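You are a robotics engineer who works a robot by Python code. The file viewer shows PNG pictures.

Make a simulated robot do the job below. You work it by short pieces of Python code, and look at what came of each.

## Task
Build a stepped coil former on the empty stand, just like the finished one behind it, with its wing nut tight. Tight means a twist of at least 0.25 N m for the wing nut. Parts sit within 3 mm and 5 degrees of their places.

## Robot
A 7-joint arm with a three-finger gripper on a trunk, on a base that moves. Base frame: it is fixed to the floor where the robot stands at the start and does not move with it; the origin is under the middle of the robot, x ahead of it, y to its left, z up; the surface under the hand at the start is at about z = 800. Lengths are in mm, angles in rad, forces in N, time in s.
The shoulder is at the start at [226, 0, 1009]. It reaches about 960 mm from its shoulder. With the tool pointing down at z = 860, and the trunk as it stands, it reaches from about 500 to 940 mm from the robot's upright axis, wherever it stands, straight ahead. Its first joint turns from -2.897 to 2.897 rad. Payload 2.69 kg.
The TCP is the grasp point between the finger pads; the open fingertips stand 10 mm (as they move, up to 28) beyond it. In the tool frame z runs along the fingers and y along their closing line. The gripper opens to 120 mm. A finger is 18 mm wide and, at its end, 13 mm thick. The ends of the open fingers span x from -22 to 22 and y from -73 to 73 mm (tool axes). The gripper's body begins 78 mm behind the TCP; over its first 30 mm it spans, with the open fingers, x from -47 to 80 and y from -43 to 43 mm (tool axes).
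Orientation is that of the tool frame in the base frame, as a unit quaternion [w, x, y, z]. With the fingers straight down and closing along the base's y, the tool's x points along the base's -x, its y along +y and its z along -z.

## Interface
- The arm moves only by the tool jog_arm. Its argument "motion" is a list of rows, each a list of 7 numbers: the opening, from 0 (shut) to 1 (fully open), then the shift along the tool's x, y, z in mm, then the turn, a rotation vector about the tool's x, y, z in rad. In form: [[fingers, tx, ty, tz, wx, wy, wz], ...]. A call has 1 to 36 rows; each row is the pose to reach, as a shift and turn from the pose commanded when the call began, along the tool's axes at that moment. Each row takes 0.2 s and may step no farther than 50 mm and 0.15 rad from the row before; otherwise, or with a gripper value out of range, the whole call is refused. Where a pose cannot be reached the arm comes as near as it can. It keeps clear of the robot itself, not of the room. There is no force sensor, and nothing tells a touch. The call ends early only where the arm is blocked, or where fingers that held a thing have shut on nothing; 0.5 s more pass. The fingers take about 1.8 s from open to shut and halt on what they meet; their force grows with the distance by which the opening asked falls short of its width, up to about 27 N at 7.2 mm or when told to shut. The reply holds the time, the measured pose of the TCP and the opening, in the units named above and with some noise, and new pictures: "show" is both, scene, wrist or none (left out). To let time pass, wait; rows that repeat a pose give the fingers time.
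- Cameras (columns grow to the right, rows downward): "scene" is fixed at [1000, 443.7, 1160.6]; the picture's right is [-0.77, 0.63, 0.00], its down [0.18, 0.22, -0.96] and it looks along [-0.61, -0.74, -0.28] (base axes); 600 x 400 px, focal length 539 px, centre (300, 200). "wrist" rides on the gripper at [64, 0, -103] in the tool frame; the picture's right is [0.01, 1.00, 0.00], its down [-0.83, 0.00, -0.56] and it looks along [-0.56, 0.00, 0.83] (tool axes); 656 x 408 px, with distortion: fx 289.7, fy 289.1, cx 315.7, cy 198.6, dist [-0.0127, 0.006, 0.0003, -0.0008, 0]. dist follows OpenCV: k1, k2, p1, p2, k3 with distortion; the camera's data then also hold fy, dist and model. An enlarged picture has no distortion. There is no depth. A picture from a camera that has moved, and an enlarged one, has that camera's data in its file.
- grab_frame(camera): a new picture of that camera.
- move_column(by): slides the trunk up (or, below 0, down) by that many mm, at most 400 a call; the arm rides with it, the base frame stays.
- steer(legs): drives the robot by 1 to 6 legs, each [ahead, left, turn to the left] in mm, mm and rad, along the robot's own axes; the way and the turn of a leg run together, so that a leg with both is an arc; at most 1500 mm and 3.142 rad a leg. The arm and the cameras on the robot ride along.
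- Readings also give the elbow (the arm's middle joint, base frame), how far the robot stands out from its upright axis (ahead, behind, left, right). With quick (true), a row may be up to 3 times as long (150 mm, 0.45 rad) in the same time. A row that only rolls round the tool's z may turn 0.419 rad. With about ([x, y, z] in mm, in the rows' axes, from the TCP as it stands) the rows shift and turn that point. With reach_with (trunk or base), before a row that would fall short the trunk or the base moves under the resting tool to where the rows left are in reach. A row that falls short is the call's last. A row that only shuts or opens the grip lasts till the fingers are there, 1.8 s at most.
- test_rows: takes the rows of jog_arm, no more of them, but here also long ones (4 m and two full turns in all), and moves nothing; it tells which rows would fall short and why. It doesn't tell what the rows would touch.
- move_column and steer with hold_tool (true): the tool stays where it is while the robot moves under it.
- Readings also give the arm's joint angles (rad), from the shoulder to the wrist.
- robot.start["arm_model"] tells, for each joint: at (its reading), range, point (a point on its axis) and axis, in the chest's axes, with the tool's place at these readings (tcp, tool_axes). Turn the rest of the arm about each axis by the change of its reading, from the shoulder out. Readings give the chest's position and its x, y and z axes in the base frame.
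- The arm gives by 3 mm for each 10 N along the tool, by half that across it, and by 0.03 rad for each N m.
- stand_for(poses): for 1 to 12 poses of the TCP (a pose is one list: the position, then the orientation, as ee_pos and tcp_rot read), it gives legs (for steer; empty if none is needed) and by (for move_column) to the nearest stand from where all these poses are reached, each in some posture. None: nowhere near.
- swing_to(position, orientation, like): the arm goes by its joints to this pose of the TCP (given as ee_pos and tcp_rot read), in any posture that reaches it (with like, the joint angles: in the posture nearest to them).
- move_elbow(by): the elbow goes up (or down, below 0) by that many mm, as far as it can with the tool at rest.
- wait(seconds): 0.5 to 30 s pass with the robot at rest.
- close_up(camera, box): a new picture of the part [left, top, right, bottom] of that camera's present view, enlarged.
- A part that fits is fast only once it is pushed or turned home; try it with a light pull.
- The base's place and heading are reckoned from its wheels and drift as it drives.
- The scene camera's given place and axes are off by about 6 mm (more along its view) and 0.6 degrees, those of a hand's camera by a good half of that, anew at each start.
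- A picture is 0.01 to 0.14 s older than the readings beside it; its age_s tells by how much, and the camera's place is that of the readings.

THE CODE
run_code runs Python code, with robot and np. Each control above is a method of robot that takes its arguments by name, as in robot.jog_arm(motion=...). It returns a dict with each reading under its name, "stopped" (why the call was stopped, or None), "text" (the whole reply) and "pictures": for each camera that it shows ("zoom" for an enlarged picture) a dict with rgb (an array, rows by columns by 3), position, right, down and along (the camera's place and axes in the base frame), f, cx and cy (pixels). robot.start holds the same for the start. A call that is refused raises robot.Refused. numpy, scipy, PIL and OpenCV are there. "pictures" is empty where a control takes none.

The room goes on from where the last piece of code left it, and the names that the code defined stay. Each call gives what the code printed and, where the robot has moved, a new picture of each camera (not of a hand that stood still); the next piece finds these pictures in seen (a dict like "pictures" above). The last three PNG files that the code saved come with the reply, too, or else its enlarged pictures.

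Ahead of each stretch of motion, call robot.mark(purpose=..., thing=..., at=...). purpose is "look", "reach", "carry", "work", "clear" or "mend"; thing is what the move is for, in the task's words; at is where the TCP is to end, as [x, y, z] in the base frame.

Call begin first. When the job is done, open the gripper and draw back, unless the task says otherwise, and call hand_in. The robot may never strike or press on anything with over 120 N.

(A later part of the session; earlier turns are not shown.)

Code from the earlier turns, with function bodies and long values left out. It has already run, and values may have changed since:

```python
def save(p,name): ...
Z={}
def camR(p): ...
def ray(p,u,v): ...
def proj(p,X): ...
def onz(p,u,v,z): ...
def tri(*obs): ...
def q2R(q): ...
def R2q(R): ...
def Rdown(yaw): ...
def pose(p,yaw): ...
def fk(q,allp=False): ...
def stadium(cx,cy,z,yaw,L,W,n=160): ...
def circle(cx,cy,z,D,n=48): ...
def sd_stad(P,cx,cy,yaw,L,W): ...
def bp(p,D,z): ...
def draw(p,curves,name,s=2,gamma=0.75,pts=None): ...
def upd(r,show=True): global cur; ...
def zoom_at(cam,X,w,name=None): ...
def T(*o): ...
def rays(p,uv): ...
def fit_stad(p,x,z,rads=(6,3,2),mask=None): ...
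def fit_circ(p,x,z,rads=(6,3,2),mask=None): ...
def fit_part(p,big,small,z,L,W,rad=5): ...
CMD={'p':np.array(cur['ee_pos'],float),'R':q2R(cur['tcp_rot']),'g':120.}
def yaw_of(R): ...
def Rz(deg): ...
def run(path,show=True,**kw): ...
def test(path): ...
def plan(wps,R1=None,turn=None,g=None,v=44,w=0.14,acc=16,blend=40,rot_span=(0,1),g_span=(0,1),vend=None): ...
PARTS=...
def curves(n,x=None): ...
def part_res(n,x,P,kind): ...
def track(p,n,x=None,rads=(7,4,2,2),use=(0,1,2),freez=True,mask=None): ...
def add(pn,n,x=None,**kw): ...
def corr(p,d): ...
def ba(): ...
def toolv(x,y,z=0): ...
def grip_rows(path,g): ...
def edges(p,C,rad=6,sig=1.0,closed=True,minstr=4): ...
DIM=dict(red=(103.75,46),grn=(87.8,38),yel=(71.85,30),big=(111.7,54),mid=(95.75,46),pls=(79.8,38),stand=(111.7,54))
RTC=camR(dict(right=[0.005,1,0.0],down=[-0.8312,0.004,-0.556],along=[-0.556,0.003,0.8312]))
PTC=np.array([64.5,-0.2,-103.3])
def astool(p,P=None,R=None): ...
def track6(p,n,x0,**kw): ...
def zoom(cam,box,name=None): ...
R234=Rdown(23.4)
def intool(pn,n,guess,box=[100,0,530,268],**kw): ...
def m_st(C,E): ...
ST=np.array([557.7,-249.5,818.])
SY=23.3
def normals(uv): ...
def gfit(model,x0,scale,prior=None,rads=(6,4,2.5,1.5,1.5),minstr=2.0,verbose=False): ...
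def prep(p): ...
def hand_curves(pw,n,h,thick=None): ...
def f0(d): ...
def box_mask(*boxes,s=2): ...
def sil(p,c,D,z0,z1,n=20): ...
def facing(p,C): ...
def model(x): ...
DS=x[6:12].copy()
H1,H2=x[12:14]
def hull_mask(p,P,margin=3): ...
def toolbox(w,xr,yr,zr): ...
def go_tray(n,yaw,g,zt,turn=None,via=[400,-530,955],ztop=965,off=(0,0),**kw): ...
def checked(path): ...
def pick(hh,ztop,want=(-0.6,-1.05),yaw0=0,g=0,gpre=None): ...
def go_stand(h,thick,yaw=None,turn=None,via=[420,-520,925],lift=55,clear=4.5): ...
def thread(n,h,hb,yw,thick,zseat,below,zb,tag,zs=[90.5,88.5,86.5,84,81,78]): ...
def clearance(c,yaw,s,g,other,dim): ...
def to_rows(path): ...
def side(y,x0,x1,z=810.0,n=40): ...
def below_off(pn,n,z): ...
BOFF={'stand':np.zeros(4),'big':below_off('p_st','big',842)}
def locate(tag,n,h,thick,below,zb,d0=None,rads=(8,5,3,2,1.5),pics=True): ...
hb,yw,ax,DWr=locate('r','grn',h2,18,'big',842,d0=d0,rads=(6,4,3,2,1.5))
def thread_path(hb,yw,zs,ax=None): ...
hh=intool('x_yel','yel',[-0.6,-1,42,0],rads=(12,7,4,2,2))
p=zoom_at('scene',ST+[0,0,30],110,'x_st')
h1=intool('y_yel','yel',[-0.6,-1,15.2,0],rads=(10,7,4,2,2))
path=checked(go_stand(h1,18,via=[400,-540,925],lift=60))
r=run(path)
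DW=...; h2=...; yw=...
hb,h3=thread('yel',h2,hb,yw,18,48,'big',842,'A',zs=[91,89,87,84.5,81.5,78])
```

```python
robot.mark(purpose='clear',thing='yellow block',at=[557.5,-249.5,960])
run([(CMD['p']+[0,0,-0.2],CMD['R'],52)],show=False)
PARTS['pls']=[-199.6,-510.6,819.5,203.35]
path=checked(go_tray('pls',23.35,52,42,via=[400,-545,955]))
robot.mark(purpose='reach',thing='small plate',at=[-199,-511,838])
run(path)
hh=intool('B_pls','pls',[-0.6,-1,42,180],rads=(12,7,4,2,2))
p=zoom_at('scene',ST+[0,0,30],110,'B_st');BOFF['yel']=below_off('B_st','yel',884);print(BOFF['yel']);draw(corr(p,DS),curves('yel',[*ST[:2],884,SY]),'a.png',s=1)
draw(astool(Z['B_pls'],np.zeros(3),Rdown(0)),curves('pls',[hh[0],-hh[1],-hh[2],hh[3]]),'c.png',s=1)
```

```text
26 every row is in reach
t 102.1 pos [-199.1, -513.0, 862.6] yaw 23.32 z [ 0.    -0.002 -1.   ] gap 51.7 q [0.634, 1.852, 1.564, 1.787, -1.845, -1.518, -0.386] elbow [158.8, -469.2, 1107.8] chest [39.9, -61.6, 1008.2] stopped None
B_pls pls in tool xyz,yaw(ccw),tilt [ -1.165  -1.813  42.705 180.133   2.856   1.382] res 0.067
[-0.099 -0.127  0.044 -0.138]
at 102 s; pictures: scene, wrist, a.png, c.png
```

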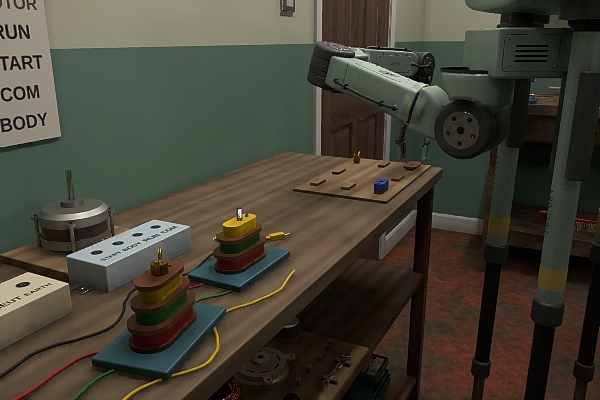

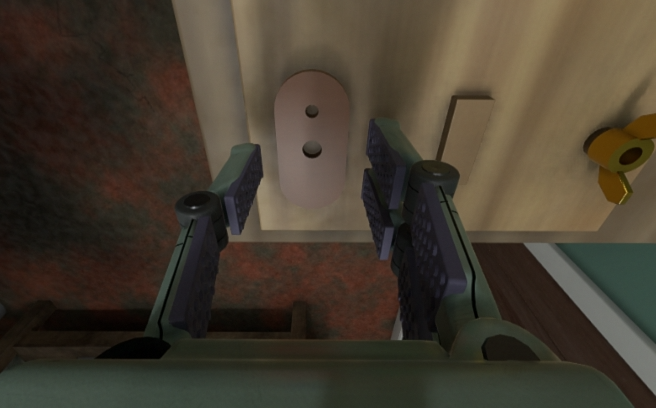

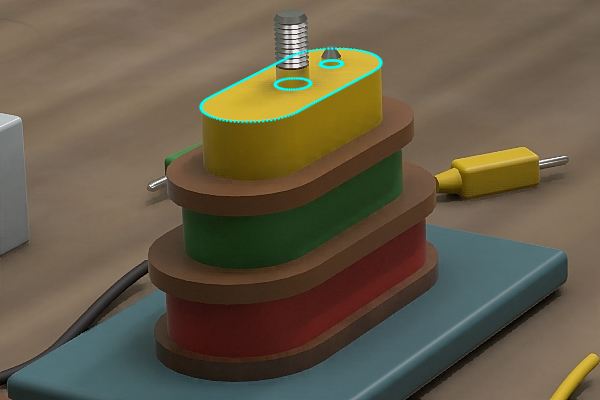

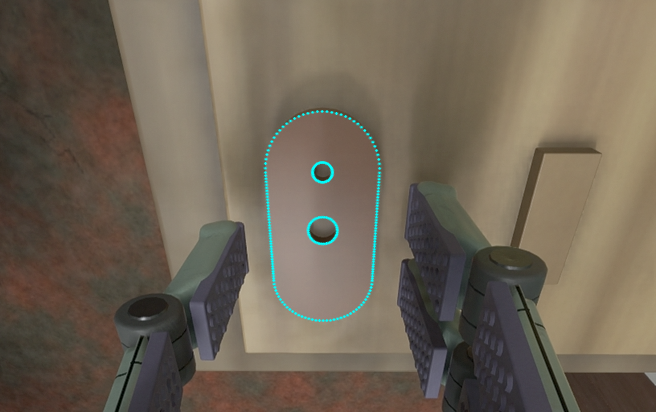

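```python
zoom('wrist',[490,105,656,210],'B_nut')
pick(hh,18.8,yaw0=180)
h1=intool('C_pls','pls',[-0.6,-1,18.8,180],rads=(10,7,4,2,2))
assert abs(cur['finger_gap']-38)<1.5 and abs(h1[2]-18.8)<1.8 and abs(h1[4])<25 and abs(h1[5])<25
path=checked(go_stand(h1,6,via=[400,-540,925],lift=60,turn=180))
robot.mark(purpose='carry',thing='small plate',at=[557,-248,909])
r=run(path)
if not r['stopped']:
    h2=intool('D_pls','pls',h1,box=[160,45,480,245]);DWf=DW.copy();DW=DWr.copy()
    hb,yw,ax,DW=locate('D','pls',h2,6,'big',842,rads=(8,5,3,2,1.5))
```

```text
t 103.8 pos [-198.6, -511.8, 839.5] yaw 23.65 z [ 0.    -0.002 -1.   ] gap 38.1 q [0.637, 1.815, 1.595, 1.803, -1.801, -1.492, -0.403] elbow [162.4, -472.6, 1094.4] chest [39.9, -61.6, 1008.3] stopped None
C_pls pls in tool xyz,yaw(ccw),tilt [ -0.874  -1.022  18.718 180.122   4.696  -1.076] res 0.074
32 every row is in reach
t 110.6 pos [557.9, -250.6, 935.5] yaw -156.82 z [ 0.005 -0.005 -1.   ] gap 38.1 q [-1.415, 1.873, 1.365, 1.859, -1.918, -1.67, -1.602] elbow [398.8, 70.0, 1126.3] chest [39.9, -61.6, 1008.0] stopped None
D_pls pls in tool xyz,yaw(ccw),tilt [ -0.835  -1.089  18.766 180.042  -3.463  -1.07 ] res 0.078
[(125, 0.22), (40, 0.16), (40, 0.15), (82, 0.13), (28, 0.22), (0, None), (27, 0.11), (6, 0.34)]
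corr [ 1.707 -0.954  0.575 -4.78  -6.974 -4.813] sd [0.108 0.122 0.023 0.575 0.627 0.6  ]
hole bottom - rod base [ 0.624  0.025 92.109] yaw err -0.17 axis [-0.005  0.003  1.   ]
at 111 s; pictures: scene, wrist, a.png, b.png
```

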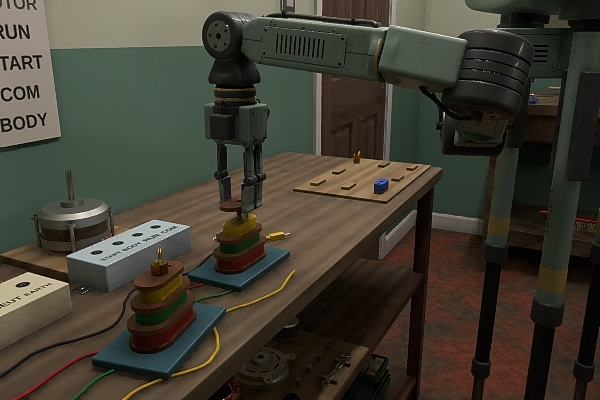

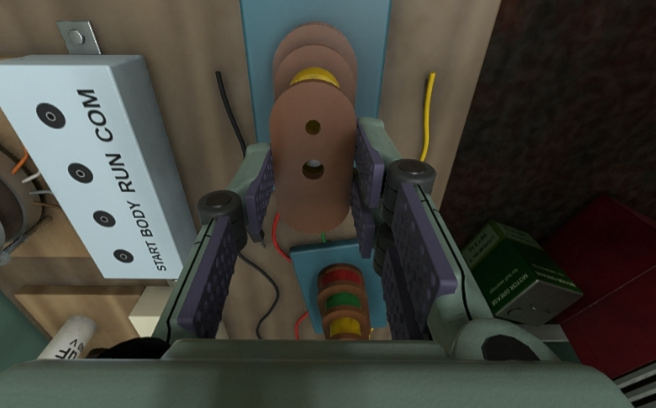

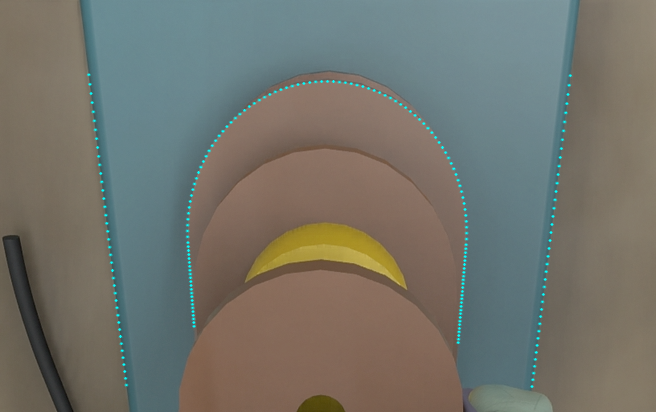

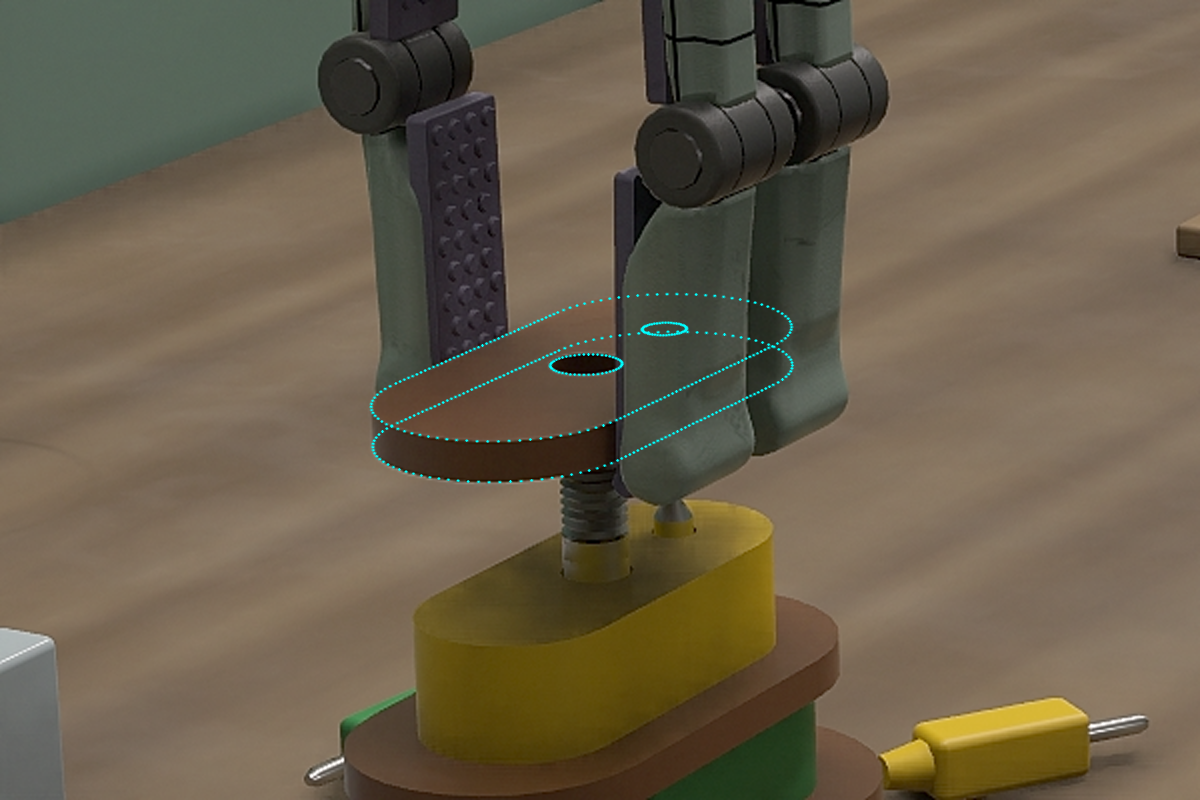

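```python
hb[:2]=ST[:2]+0.6*(hb[:2]-ST[:2])
hb,h3=thread('pls',h2,hb,yw,6,66,'big',842,'E')
```

```text
t 112.0 pos [557.5, -249.9, 921.9] yaw -156.82 z [ 0.007 -0.003 -1.   ] gap 38.1 q [-1.421, 1.854, 1.382, 1.883, -1.894, -1.653, -1.613] elbow [395.6, 73.4, 1113.9] chest [40.0, -61.5, 1008.0] stopped None
E_h pls in tool xyz,yaw(ccw),tilt [ -0.87   -1.082  18.729 180.082  -5.713  -2.331] res 0.087
[(131, 0.18), (38, 0.12), (40, 0.13), (81, 0.14), (16, 0.65), (0, None), (26, 0.14), (6, 0.41)]
corr [ 2.571 -1.442 -0.149 -6.487 -7.646 -5.926] sd [0.102 0.118 0.022 0.594 0.606 0.57 ]
hole bottom - rod base [-0.573  0.495 78.484] yaw err -0.10 axis [-0.005  0.002  1.   ]
t 112.9 pos [556.9, -249.1, 908.3] yaw -156.93 z [ 0.005 -0.003 -1.   ] gap 38.1 q [-1.419, 1.836, 1.4, 1.894, -1.874, -1.642, -1.618] elbow [402.3, 71.6, 1107.3] chest [40.1, -61.6, 1008.0] stopped None
E_h2 pls in tool xyz,yaw(ccw),tilt [ -0.875  -1.075  18.867 180.008  -6.975   0.95 ] res 0.093
[(123, 0.22), (37, 0.12), (37, 0.16), (78, 0.36), (18, 0.47), (0, None), (26, 0.22), (6, 1.05)]
corr [ 2.693 -1.426 -0.166 -5.358 -6.703 -4.321] sd [0.101 0.131 0.023 0.689 0.636 0.613]
hole bottom - rod base [-0.395  0.374 65.806] yaw err -0.22 axis [-0.006 -0.002  1.   ]
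above seat -0.1935234748680159
at 113 s; pictures: scene, wrist, a.png, b.png
```

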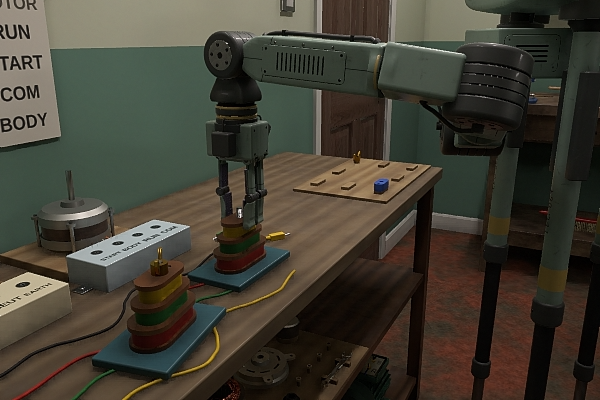

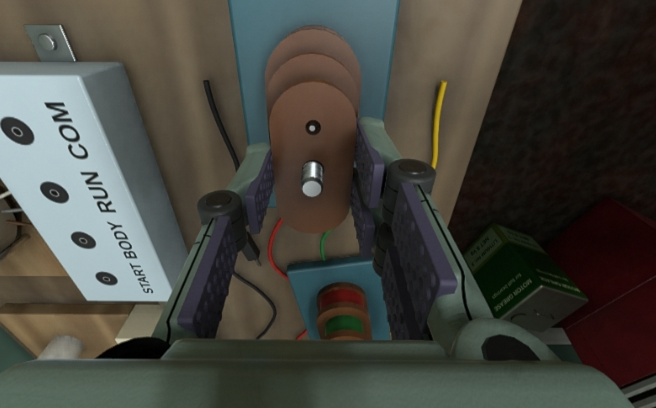

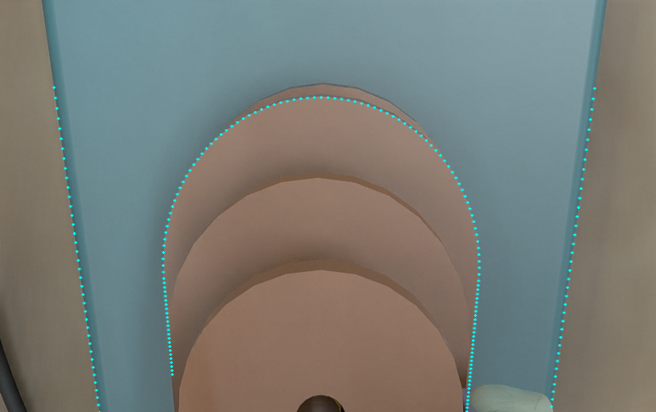

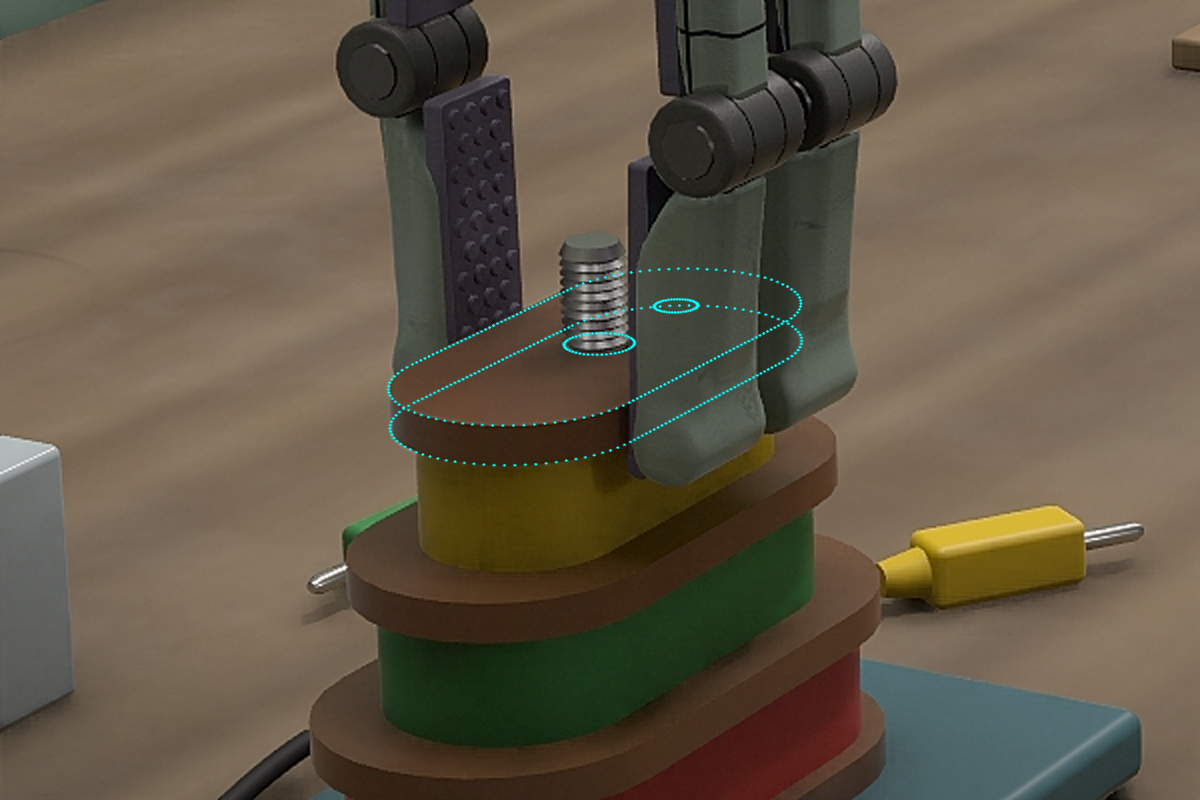

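```python
pn=astool(Z['p_nut']);pa=Z['a_nut'];pbn=astool(Z['b_nut'],np.array([-75.2,-457.2,890]),R234)
print(T((pn,683,393),(pa,262,356),(pbn,650,414)))
for z in (826,827,828):
    X=onz(pn,683/2,393/2,z);print(z,fit_circ(pn,[*X[:2],10.4],z,(10,5,3))[:2],fit_circ(pn,[*X[:2],20.5],z,(10,5,3))[:2])
    X=onz(pa,262/2,356/2,z);print(z,fit_circ(pa,[*X[:2],10.4],z,(3,2))[:2])
draw(Z['B_nut'],[],'a.png');draw(Z['t_nut'],[],'b.png');draw(Z['x_nut'],[],'c.png')
```

```text
(array([-132. , -665.8,  826. ]), [np.float64(0.5), np.float64(0.2), np.float64(0.6)])
826 (array([-131.987, -665.09 ,   10.548]), np.float64(0.006615464872433918)) (array([-131.983, -665.082,   20.811]), np.float64(0.014865318728011445))
826 (array([-131.925, -665.789,   10.53 ]), np.float64(0.017238144083537854))
827 (array([-131.388, -664.055,   10.474]), np.float64(0.006568887689395453)) (array([-131.385, -664.047,   20.663]), np.float64(0.014735113406675104))
827 (array([-132.177, -665.164,   10.501]), np.float64(0.017191266611372935))
828 (array([-130.79 , -663.02 ,   10.399]), np.float64(0.0065218851977717485)) (array([-130.786, -663.012,   20.515]), np.float64(0.014593776884908038))
828 (array([-132.429, -664.539,   10.473]), np.float64(0.01714787780107585))
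at 113 s; pictures: a.png, b.png, c.png
```

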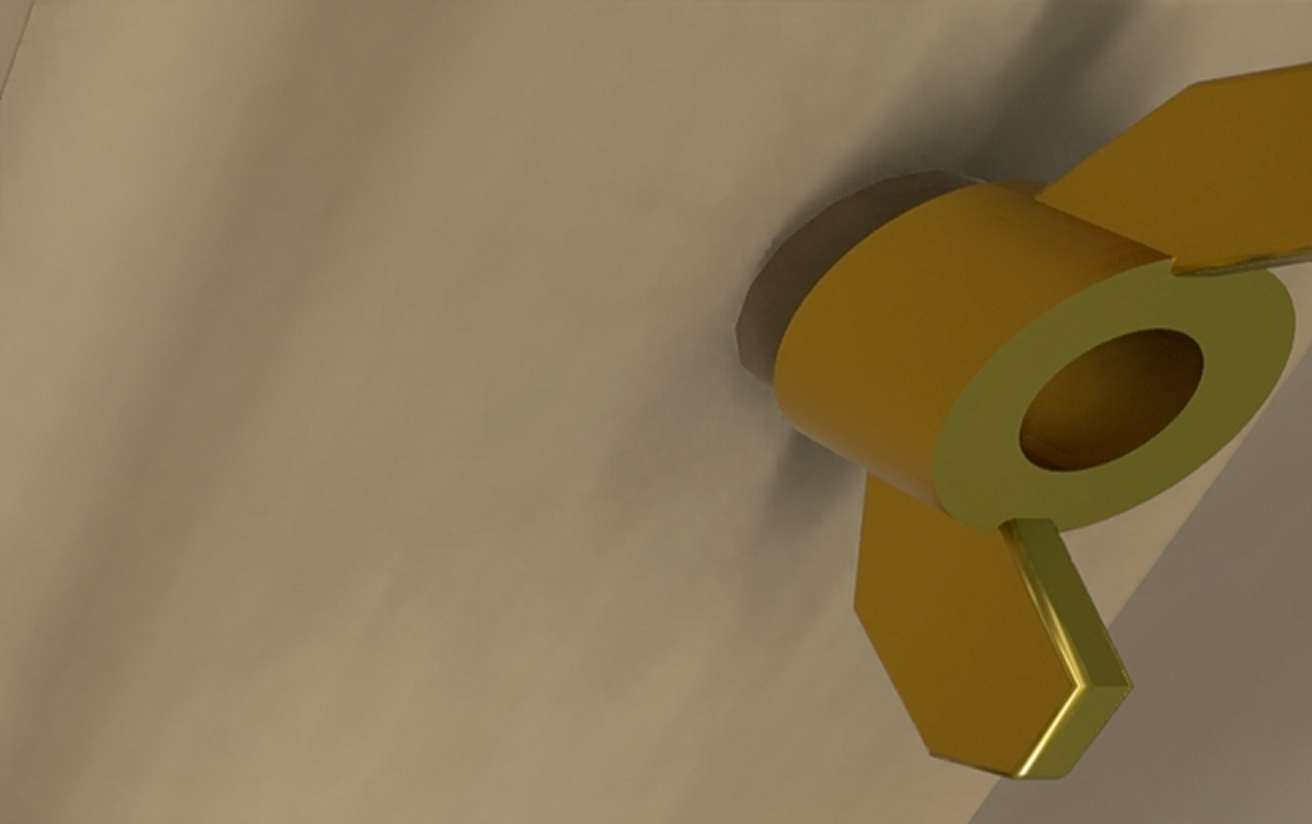

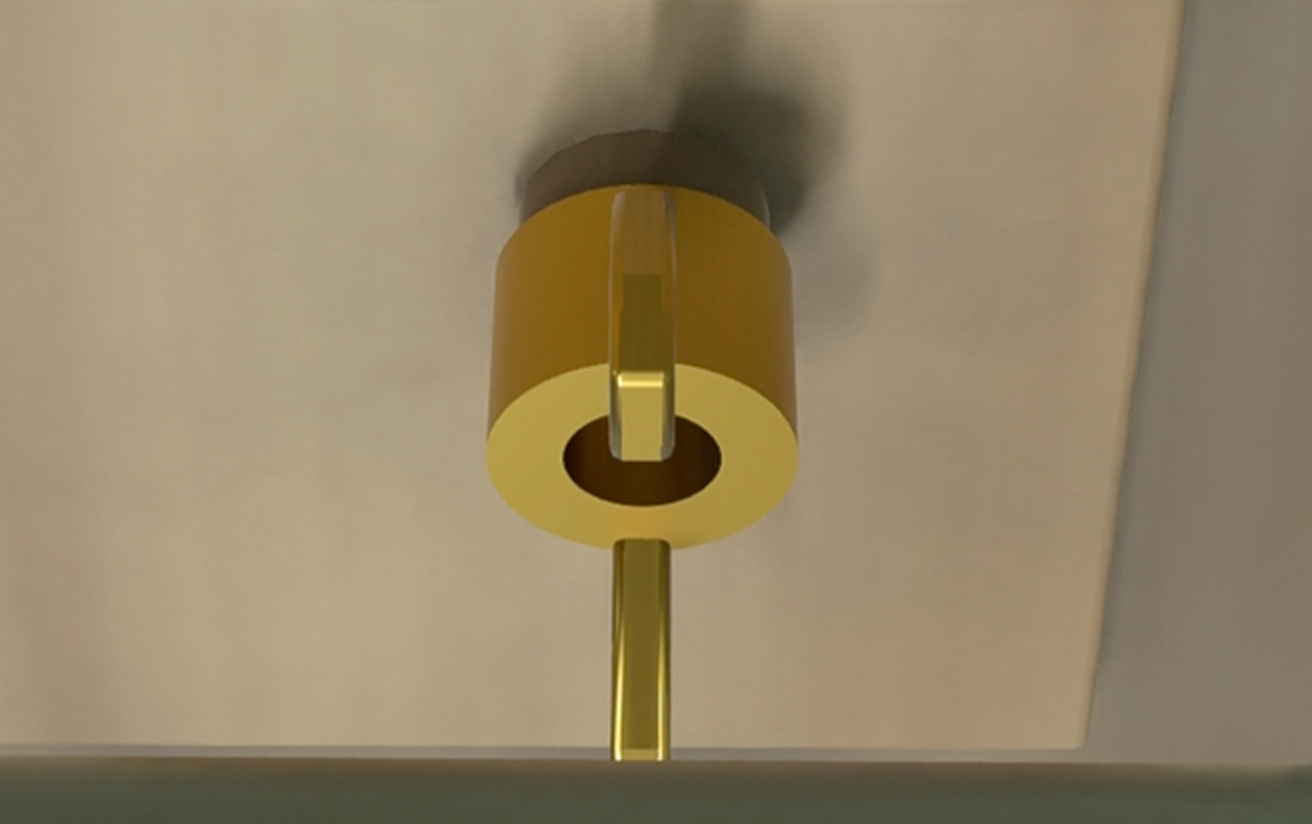

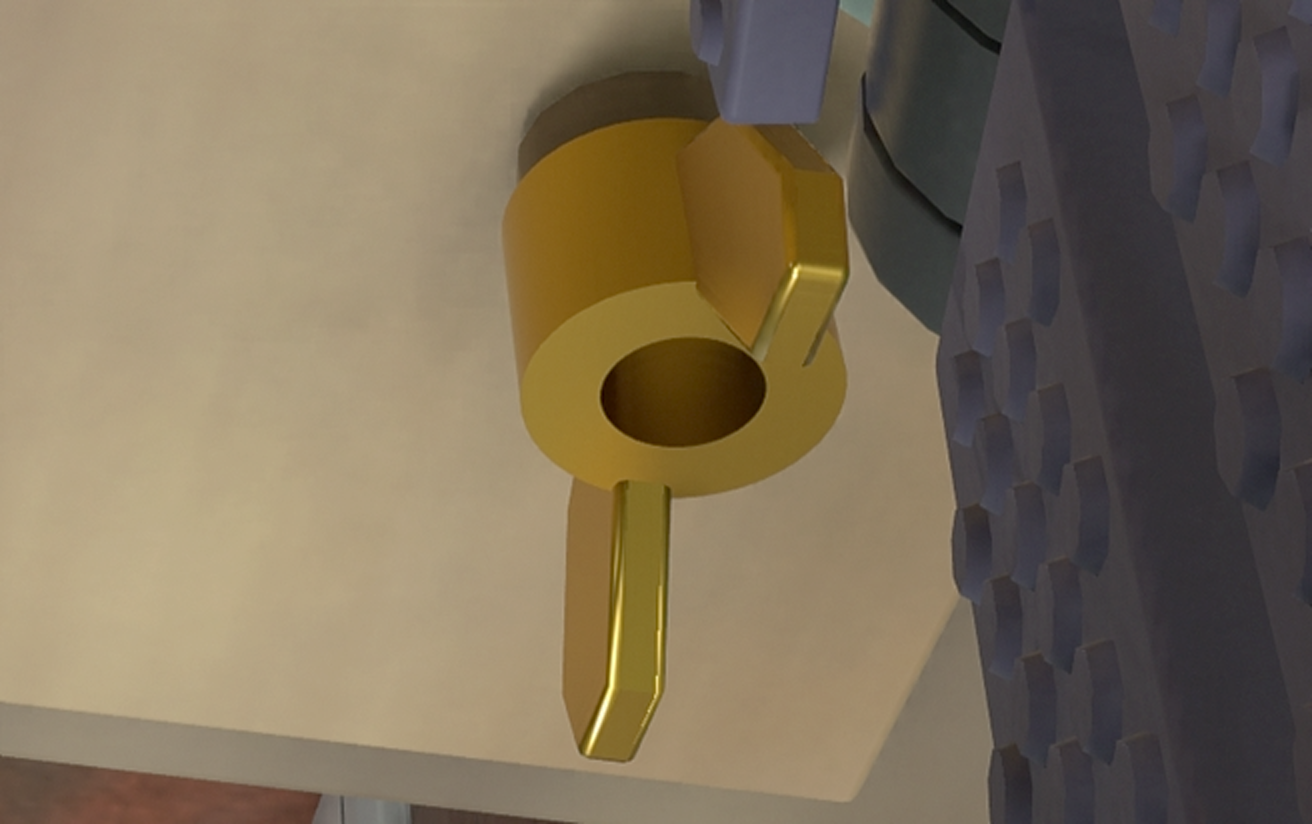

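```python
robot.mark(purpose='clear',thing='small plate',at=[557.5,-249.5,960])
run([(CMD['p'],CMD['R'],50)],show=False)
PARTS['nut']=[-131.9,-665.5,826,23.35]
path=go_tray('nut',23.35,34,46,turn=-180,via=[400,-545,955])
path=checked([(p,R,50 if i<5 else max(34,50-1.6*(i-4))) for i,(p,R,g) in enumerate(path)])
robot.mark(purpose='reach',thing='wing nut',at=[-131,-666,844])
run(path)
def nut_in_tool(pn,guess,box=[255,110,375,200],rads=(14,8,4,2,1.5),show='c.png',prior=None):
    p=prep(zoom('wrist',box,pn));q=astool(p,np.zeros(3),Rdown(0))
    a=np.linspace(0,2*np.pi,96,endpoint=False);m=abs(np.sin(a))>0.35
    model=lambda x:[(q,circle(x[0],-x[1],-x[2],10.54,96),None),(q,circle(x[0],-x[1],-x[2],20.8,96),m)]
    g=np.array(guess[:3],float)
    x,sd=gfit(model,g,[1,1,1],prior or (lambda x:(x-g)/3),rads=rads,verbose=True)
    print(pn,'nut top in tool',x,sd)
    if show: draw(q,[c[1] for c in model(x)],show)
    return x
hn=nut_in_tool('F_nut',[-0.6,-1,46],box=[235,95,395,200])
p=zoom_at('scene',ST+[0,0,45],110,'F_st');BOFF['pls']=below_off('F_st','pls',890);print(BOFF['pls']);draw(corr(p,DS),curves('pls',[*ST[:2],890,SY]),'a.png',s=1)
p=zoom_at('scene',[-132,-665,835],100,'F_sc');draw(p,[],'b.png')
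```

```text
31 every row is in reach
t 120.3 pos [-129.1, -667.4, 871.8] yaw 23.18 z [ 0.001 -0.004 -1.   ] gap 32.8 q [0.595, 1.735, 1.511, 1.374, -1.719, -1.658, 0.052] elbow [178.2, -476.3, 1069.8] chest [38.5, -61.3, 1009.1] stopped None
[(96, 0.1), (74, 0.08)]
F_nut nut top in tool [-2.038 -0.785 44.43 ] [0.06  0.009 0.132]
[-0.378  0.341  0.005 -0.03 ]
at 120 s; pictures: scene, wrist, c.png, a.png, b.png
```

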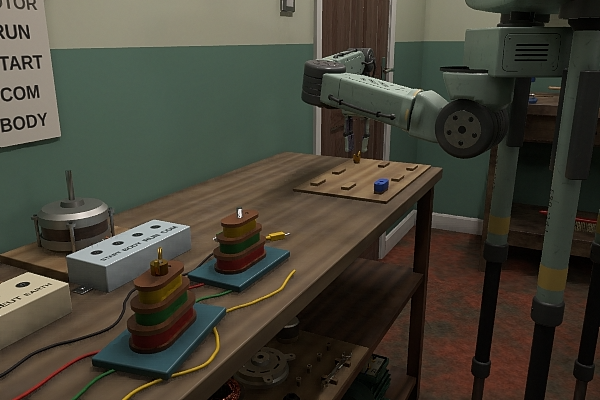

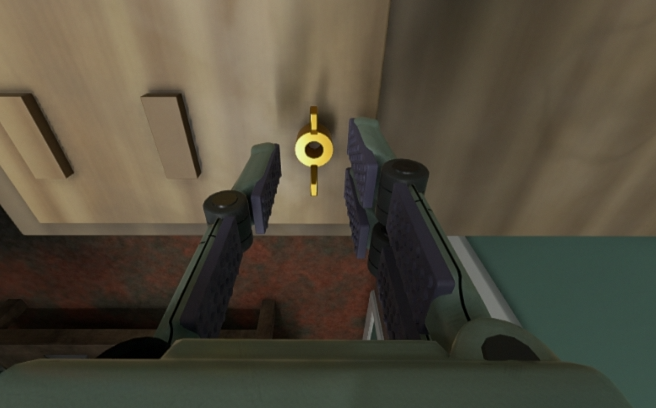

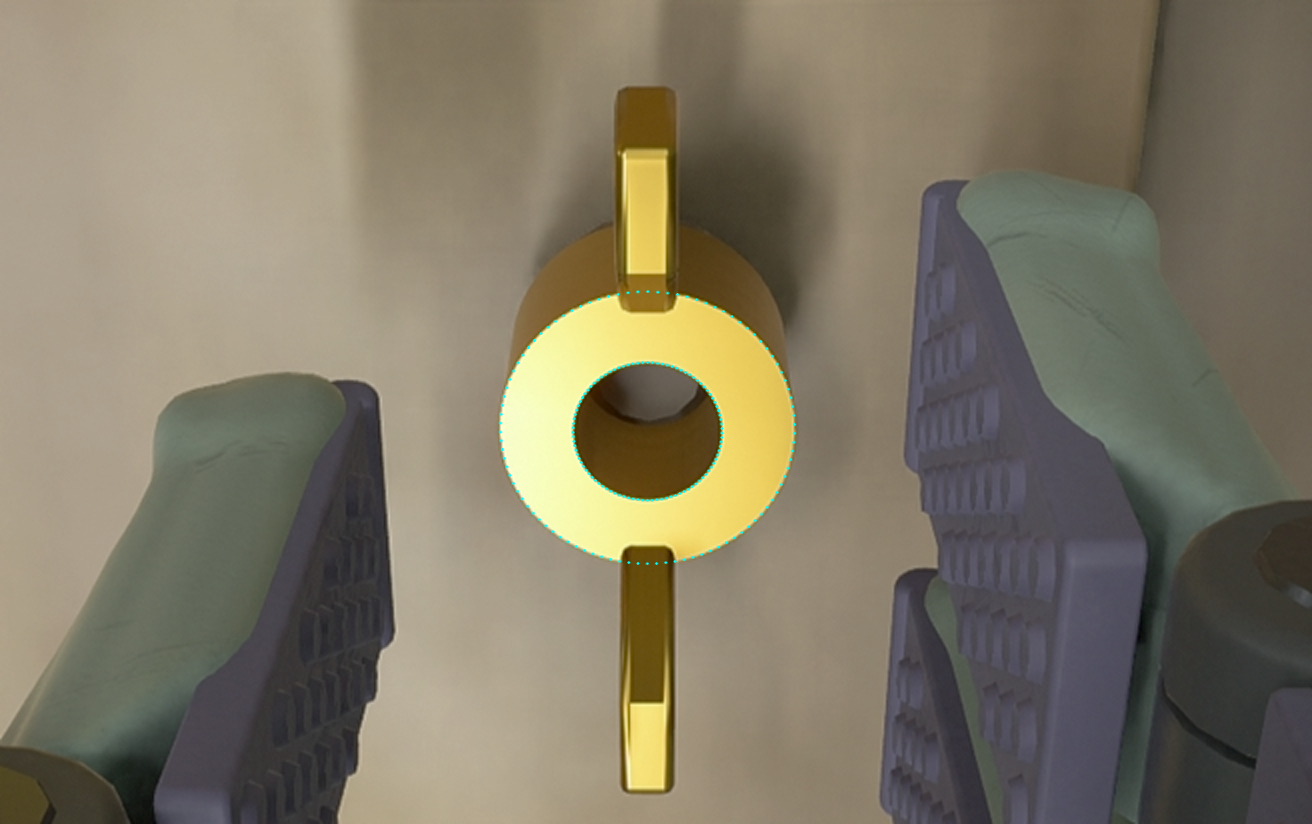

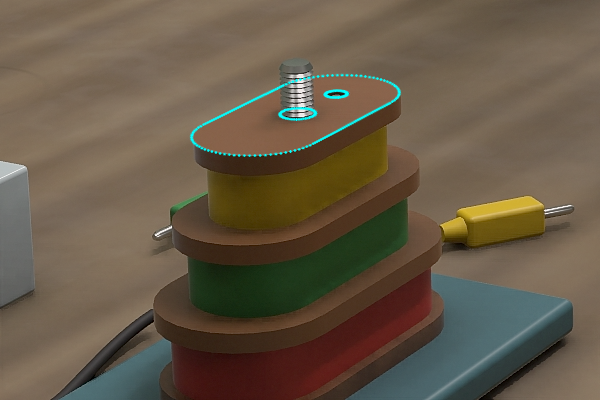

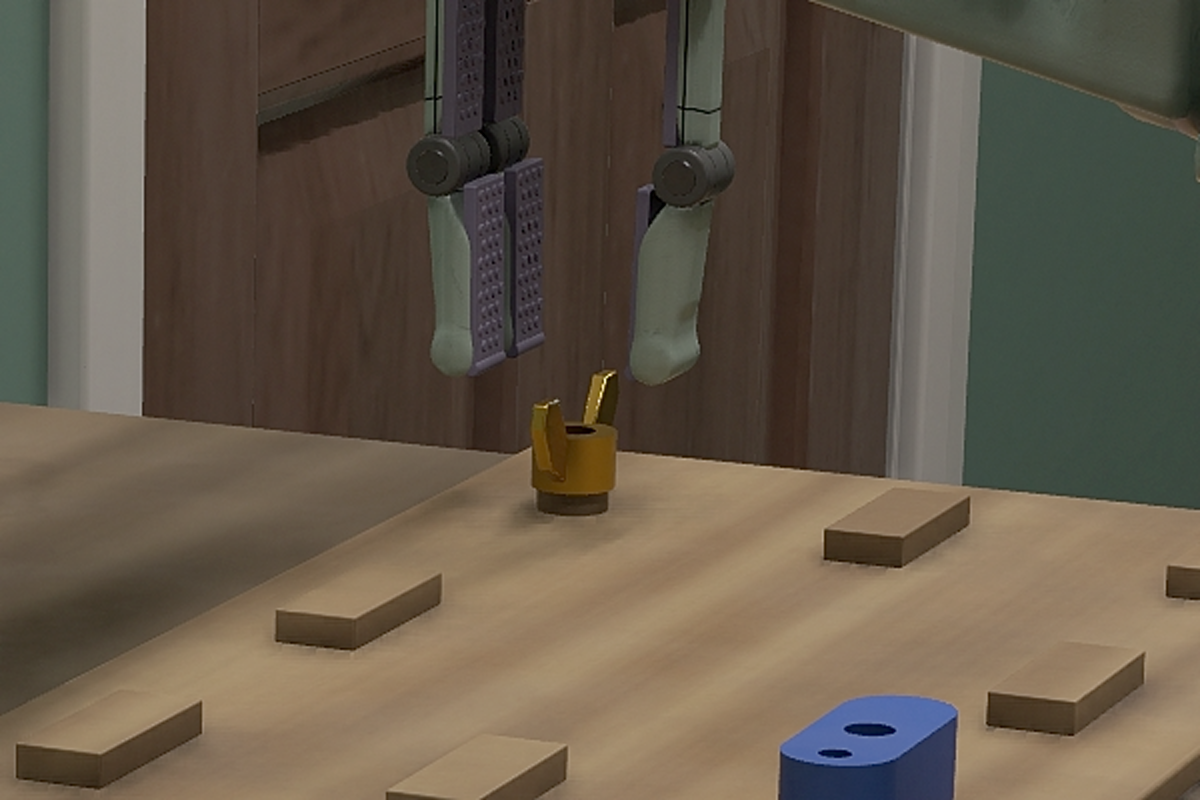

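```python
pick(np.array([-2.5,-0.8,45.6,0]),18.0,want=(-0.8,-0.7))
hn=nut_in_tool('G_nut',[-0.8,-0.7,18],box=[225,115,405,230])
p=zoom_at('scene',[-132,-665,835],100,'G_sc');draw(p,[],'b.png')
```

```text
t 122.3 pos [-132.7, -667.3, 845.4] yaw 23.18 z [ 0.001 -0.004 -1.   ] gap 19.6 q [0.597, 1.695, 1.532, 1.384, -1.682, -1.628, 0.044] elbow [175.6, -481.2, 1054.5] chest [38.5, -61.3, 1009.0] stopped None
[(96, 0.09), (63, 0.14)]
G_nut nut top in tool [ 0.341 -0.228 17.858] [0.063 0.01  0.118]
at 122 s; pictures: scene, wrist, c.png, b.png
```

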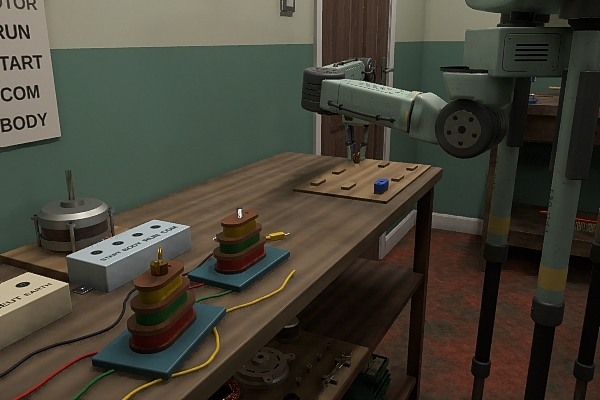

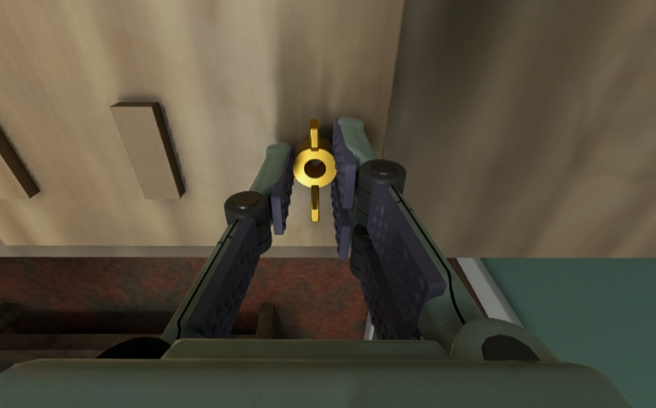

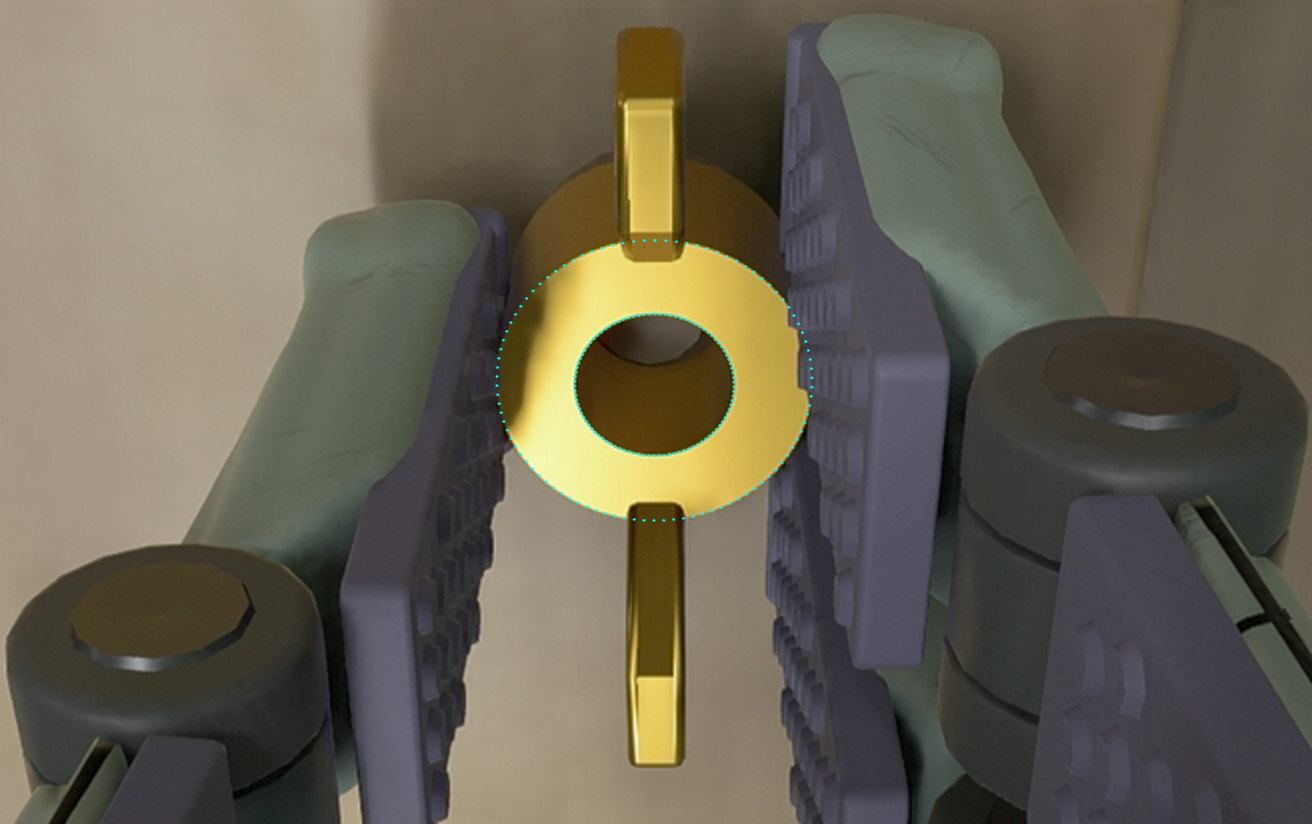

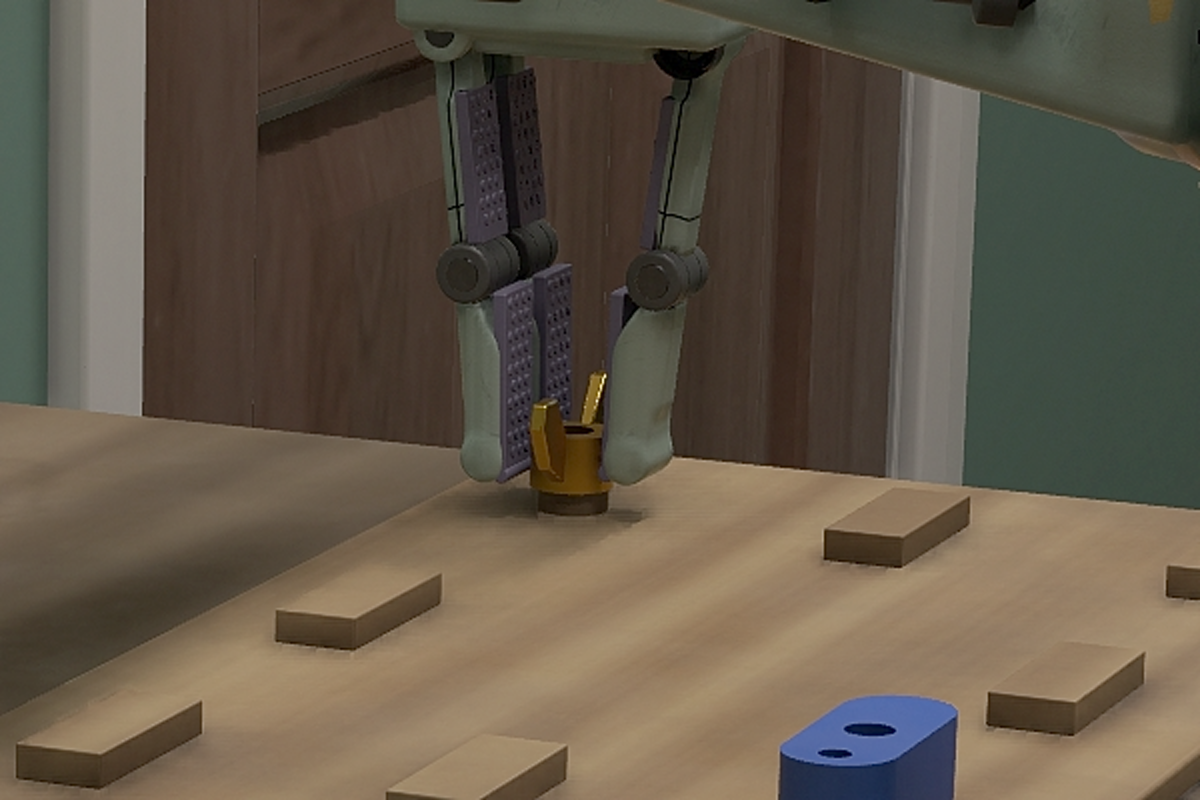

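```python
hnn=np.array([-0.2,-0.23,18.8,0])
path=checked(go_stand(hnn,14.5,yaw=237.4,turn=214,via=[400,-550,925],lift=55,clear=5))
robot.mark(purpose='carry',thing='wing nut',at=[557.7,-249.5,936])
r=run(path)
if not r['stopped']:
    hn2=nut_in_tool('H_nut',hn,box=[225,115,405,230],show=None)
    pw=zoom('wrist',[170,20,470,207],'H_w');psc=zoom_at('scene',ST+[0,0,95],80,'H_sc')
    w=corr(astool(pw),DW)
    def stack_curves(n=160): return [stadium(ST[0]+BOFF[k][0],ST[1]+BOFF[k][1],z,SY+BOFF[k][3],*DIM[k],n=n) for k,z in (('pls',890),('mid',866),('big',842))]
    def toolpt(w,v):
        Rt=camR(w)@RTC.T;return w['position']+Rt@(np.array(v)-PTC)
    c=toolpt(w,hnn[:3]);print(c-ST)
    draw(w,stack_curves(),'a.png');draw(corr(psc,DS),[circle(*c,21),circle(*(c-[0,0,14.5]),21),circle(*ST[:2],818+H1,7.9)],'b.png')
```

```text
35 every row is in reach
t 129.6 pos [558.0, -249.5, 946.0] yaw -122.61 z [ 0.001  0.003 -1.   ] gap 19.6 q [-1.414, 1.888, 1.354, 1.843, -1.936, -1.688, -2.192] elbow [396.0, 70.9, 1127.1] chest [39.8, -61.4, 1007.2] stopped None
[(96, 0.14), (62, 0.21)]
H_nut nut top in tool [ 0.432 -0.228 17.712] [0.067 0.011 0.125]
[  0.507   0.586 107.146]
at 130 s; pictures: scene, wrist, a.png, b.png
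```

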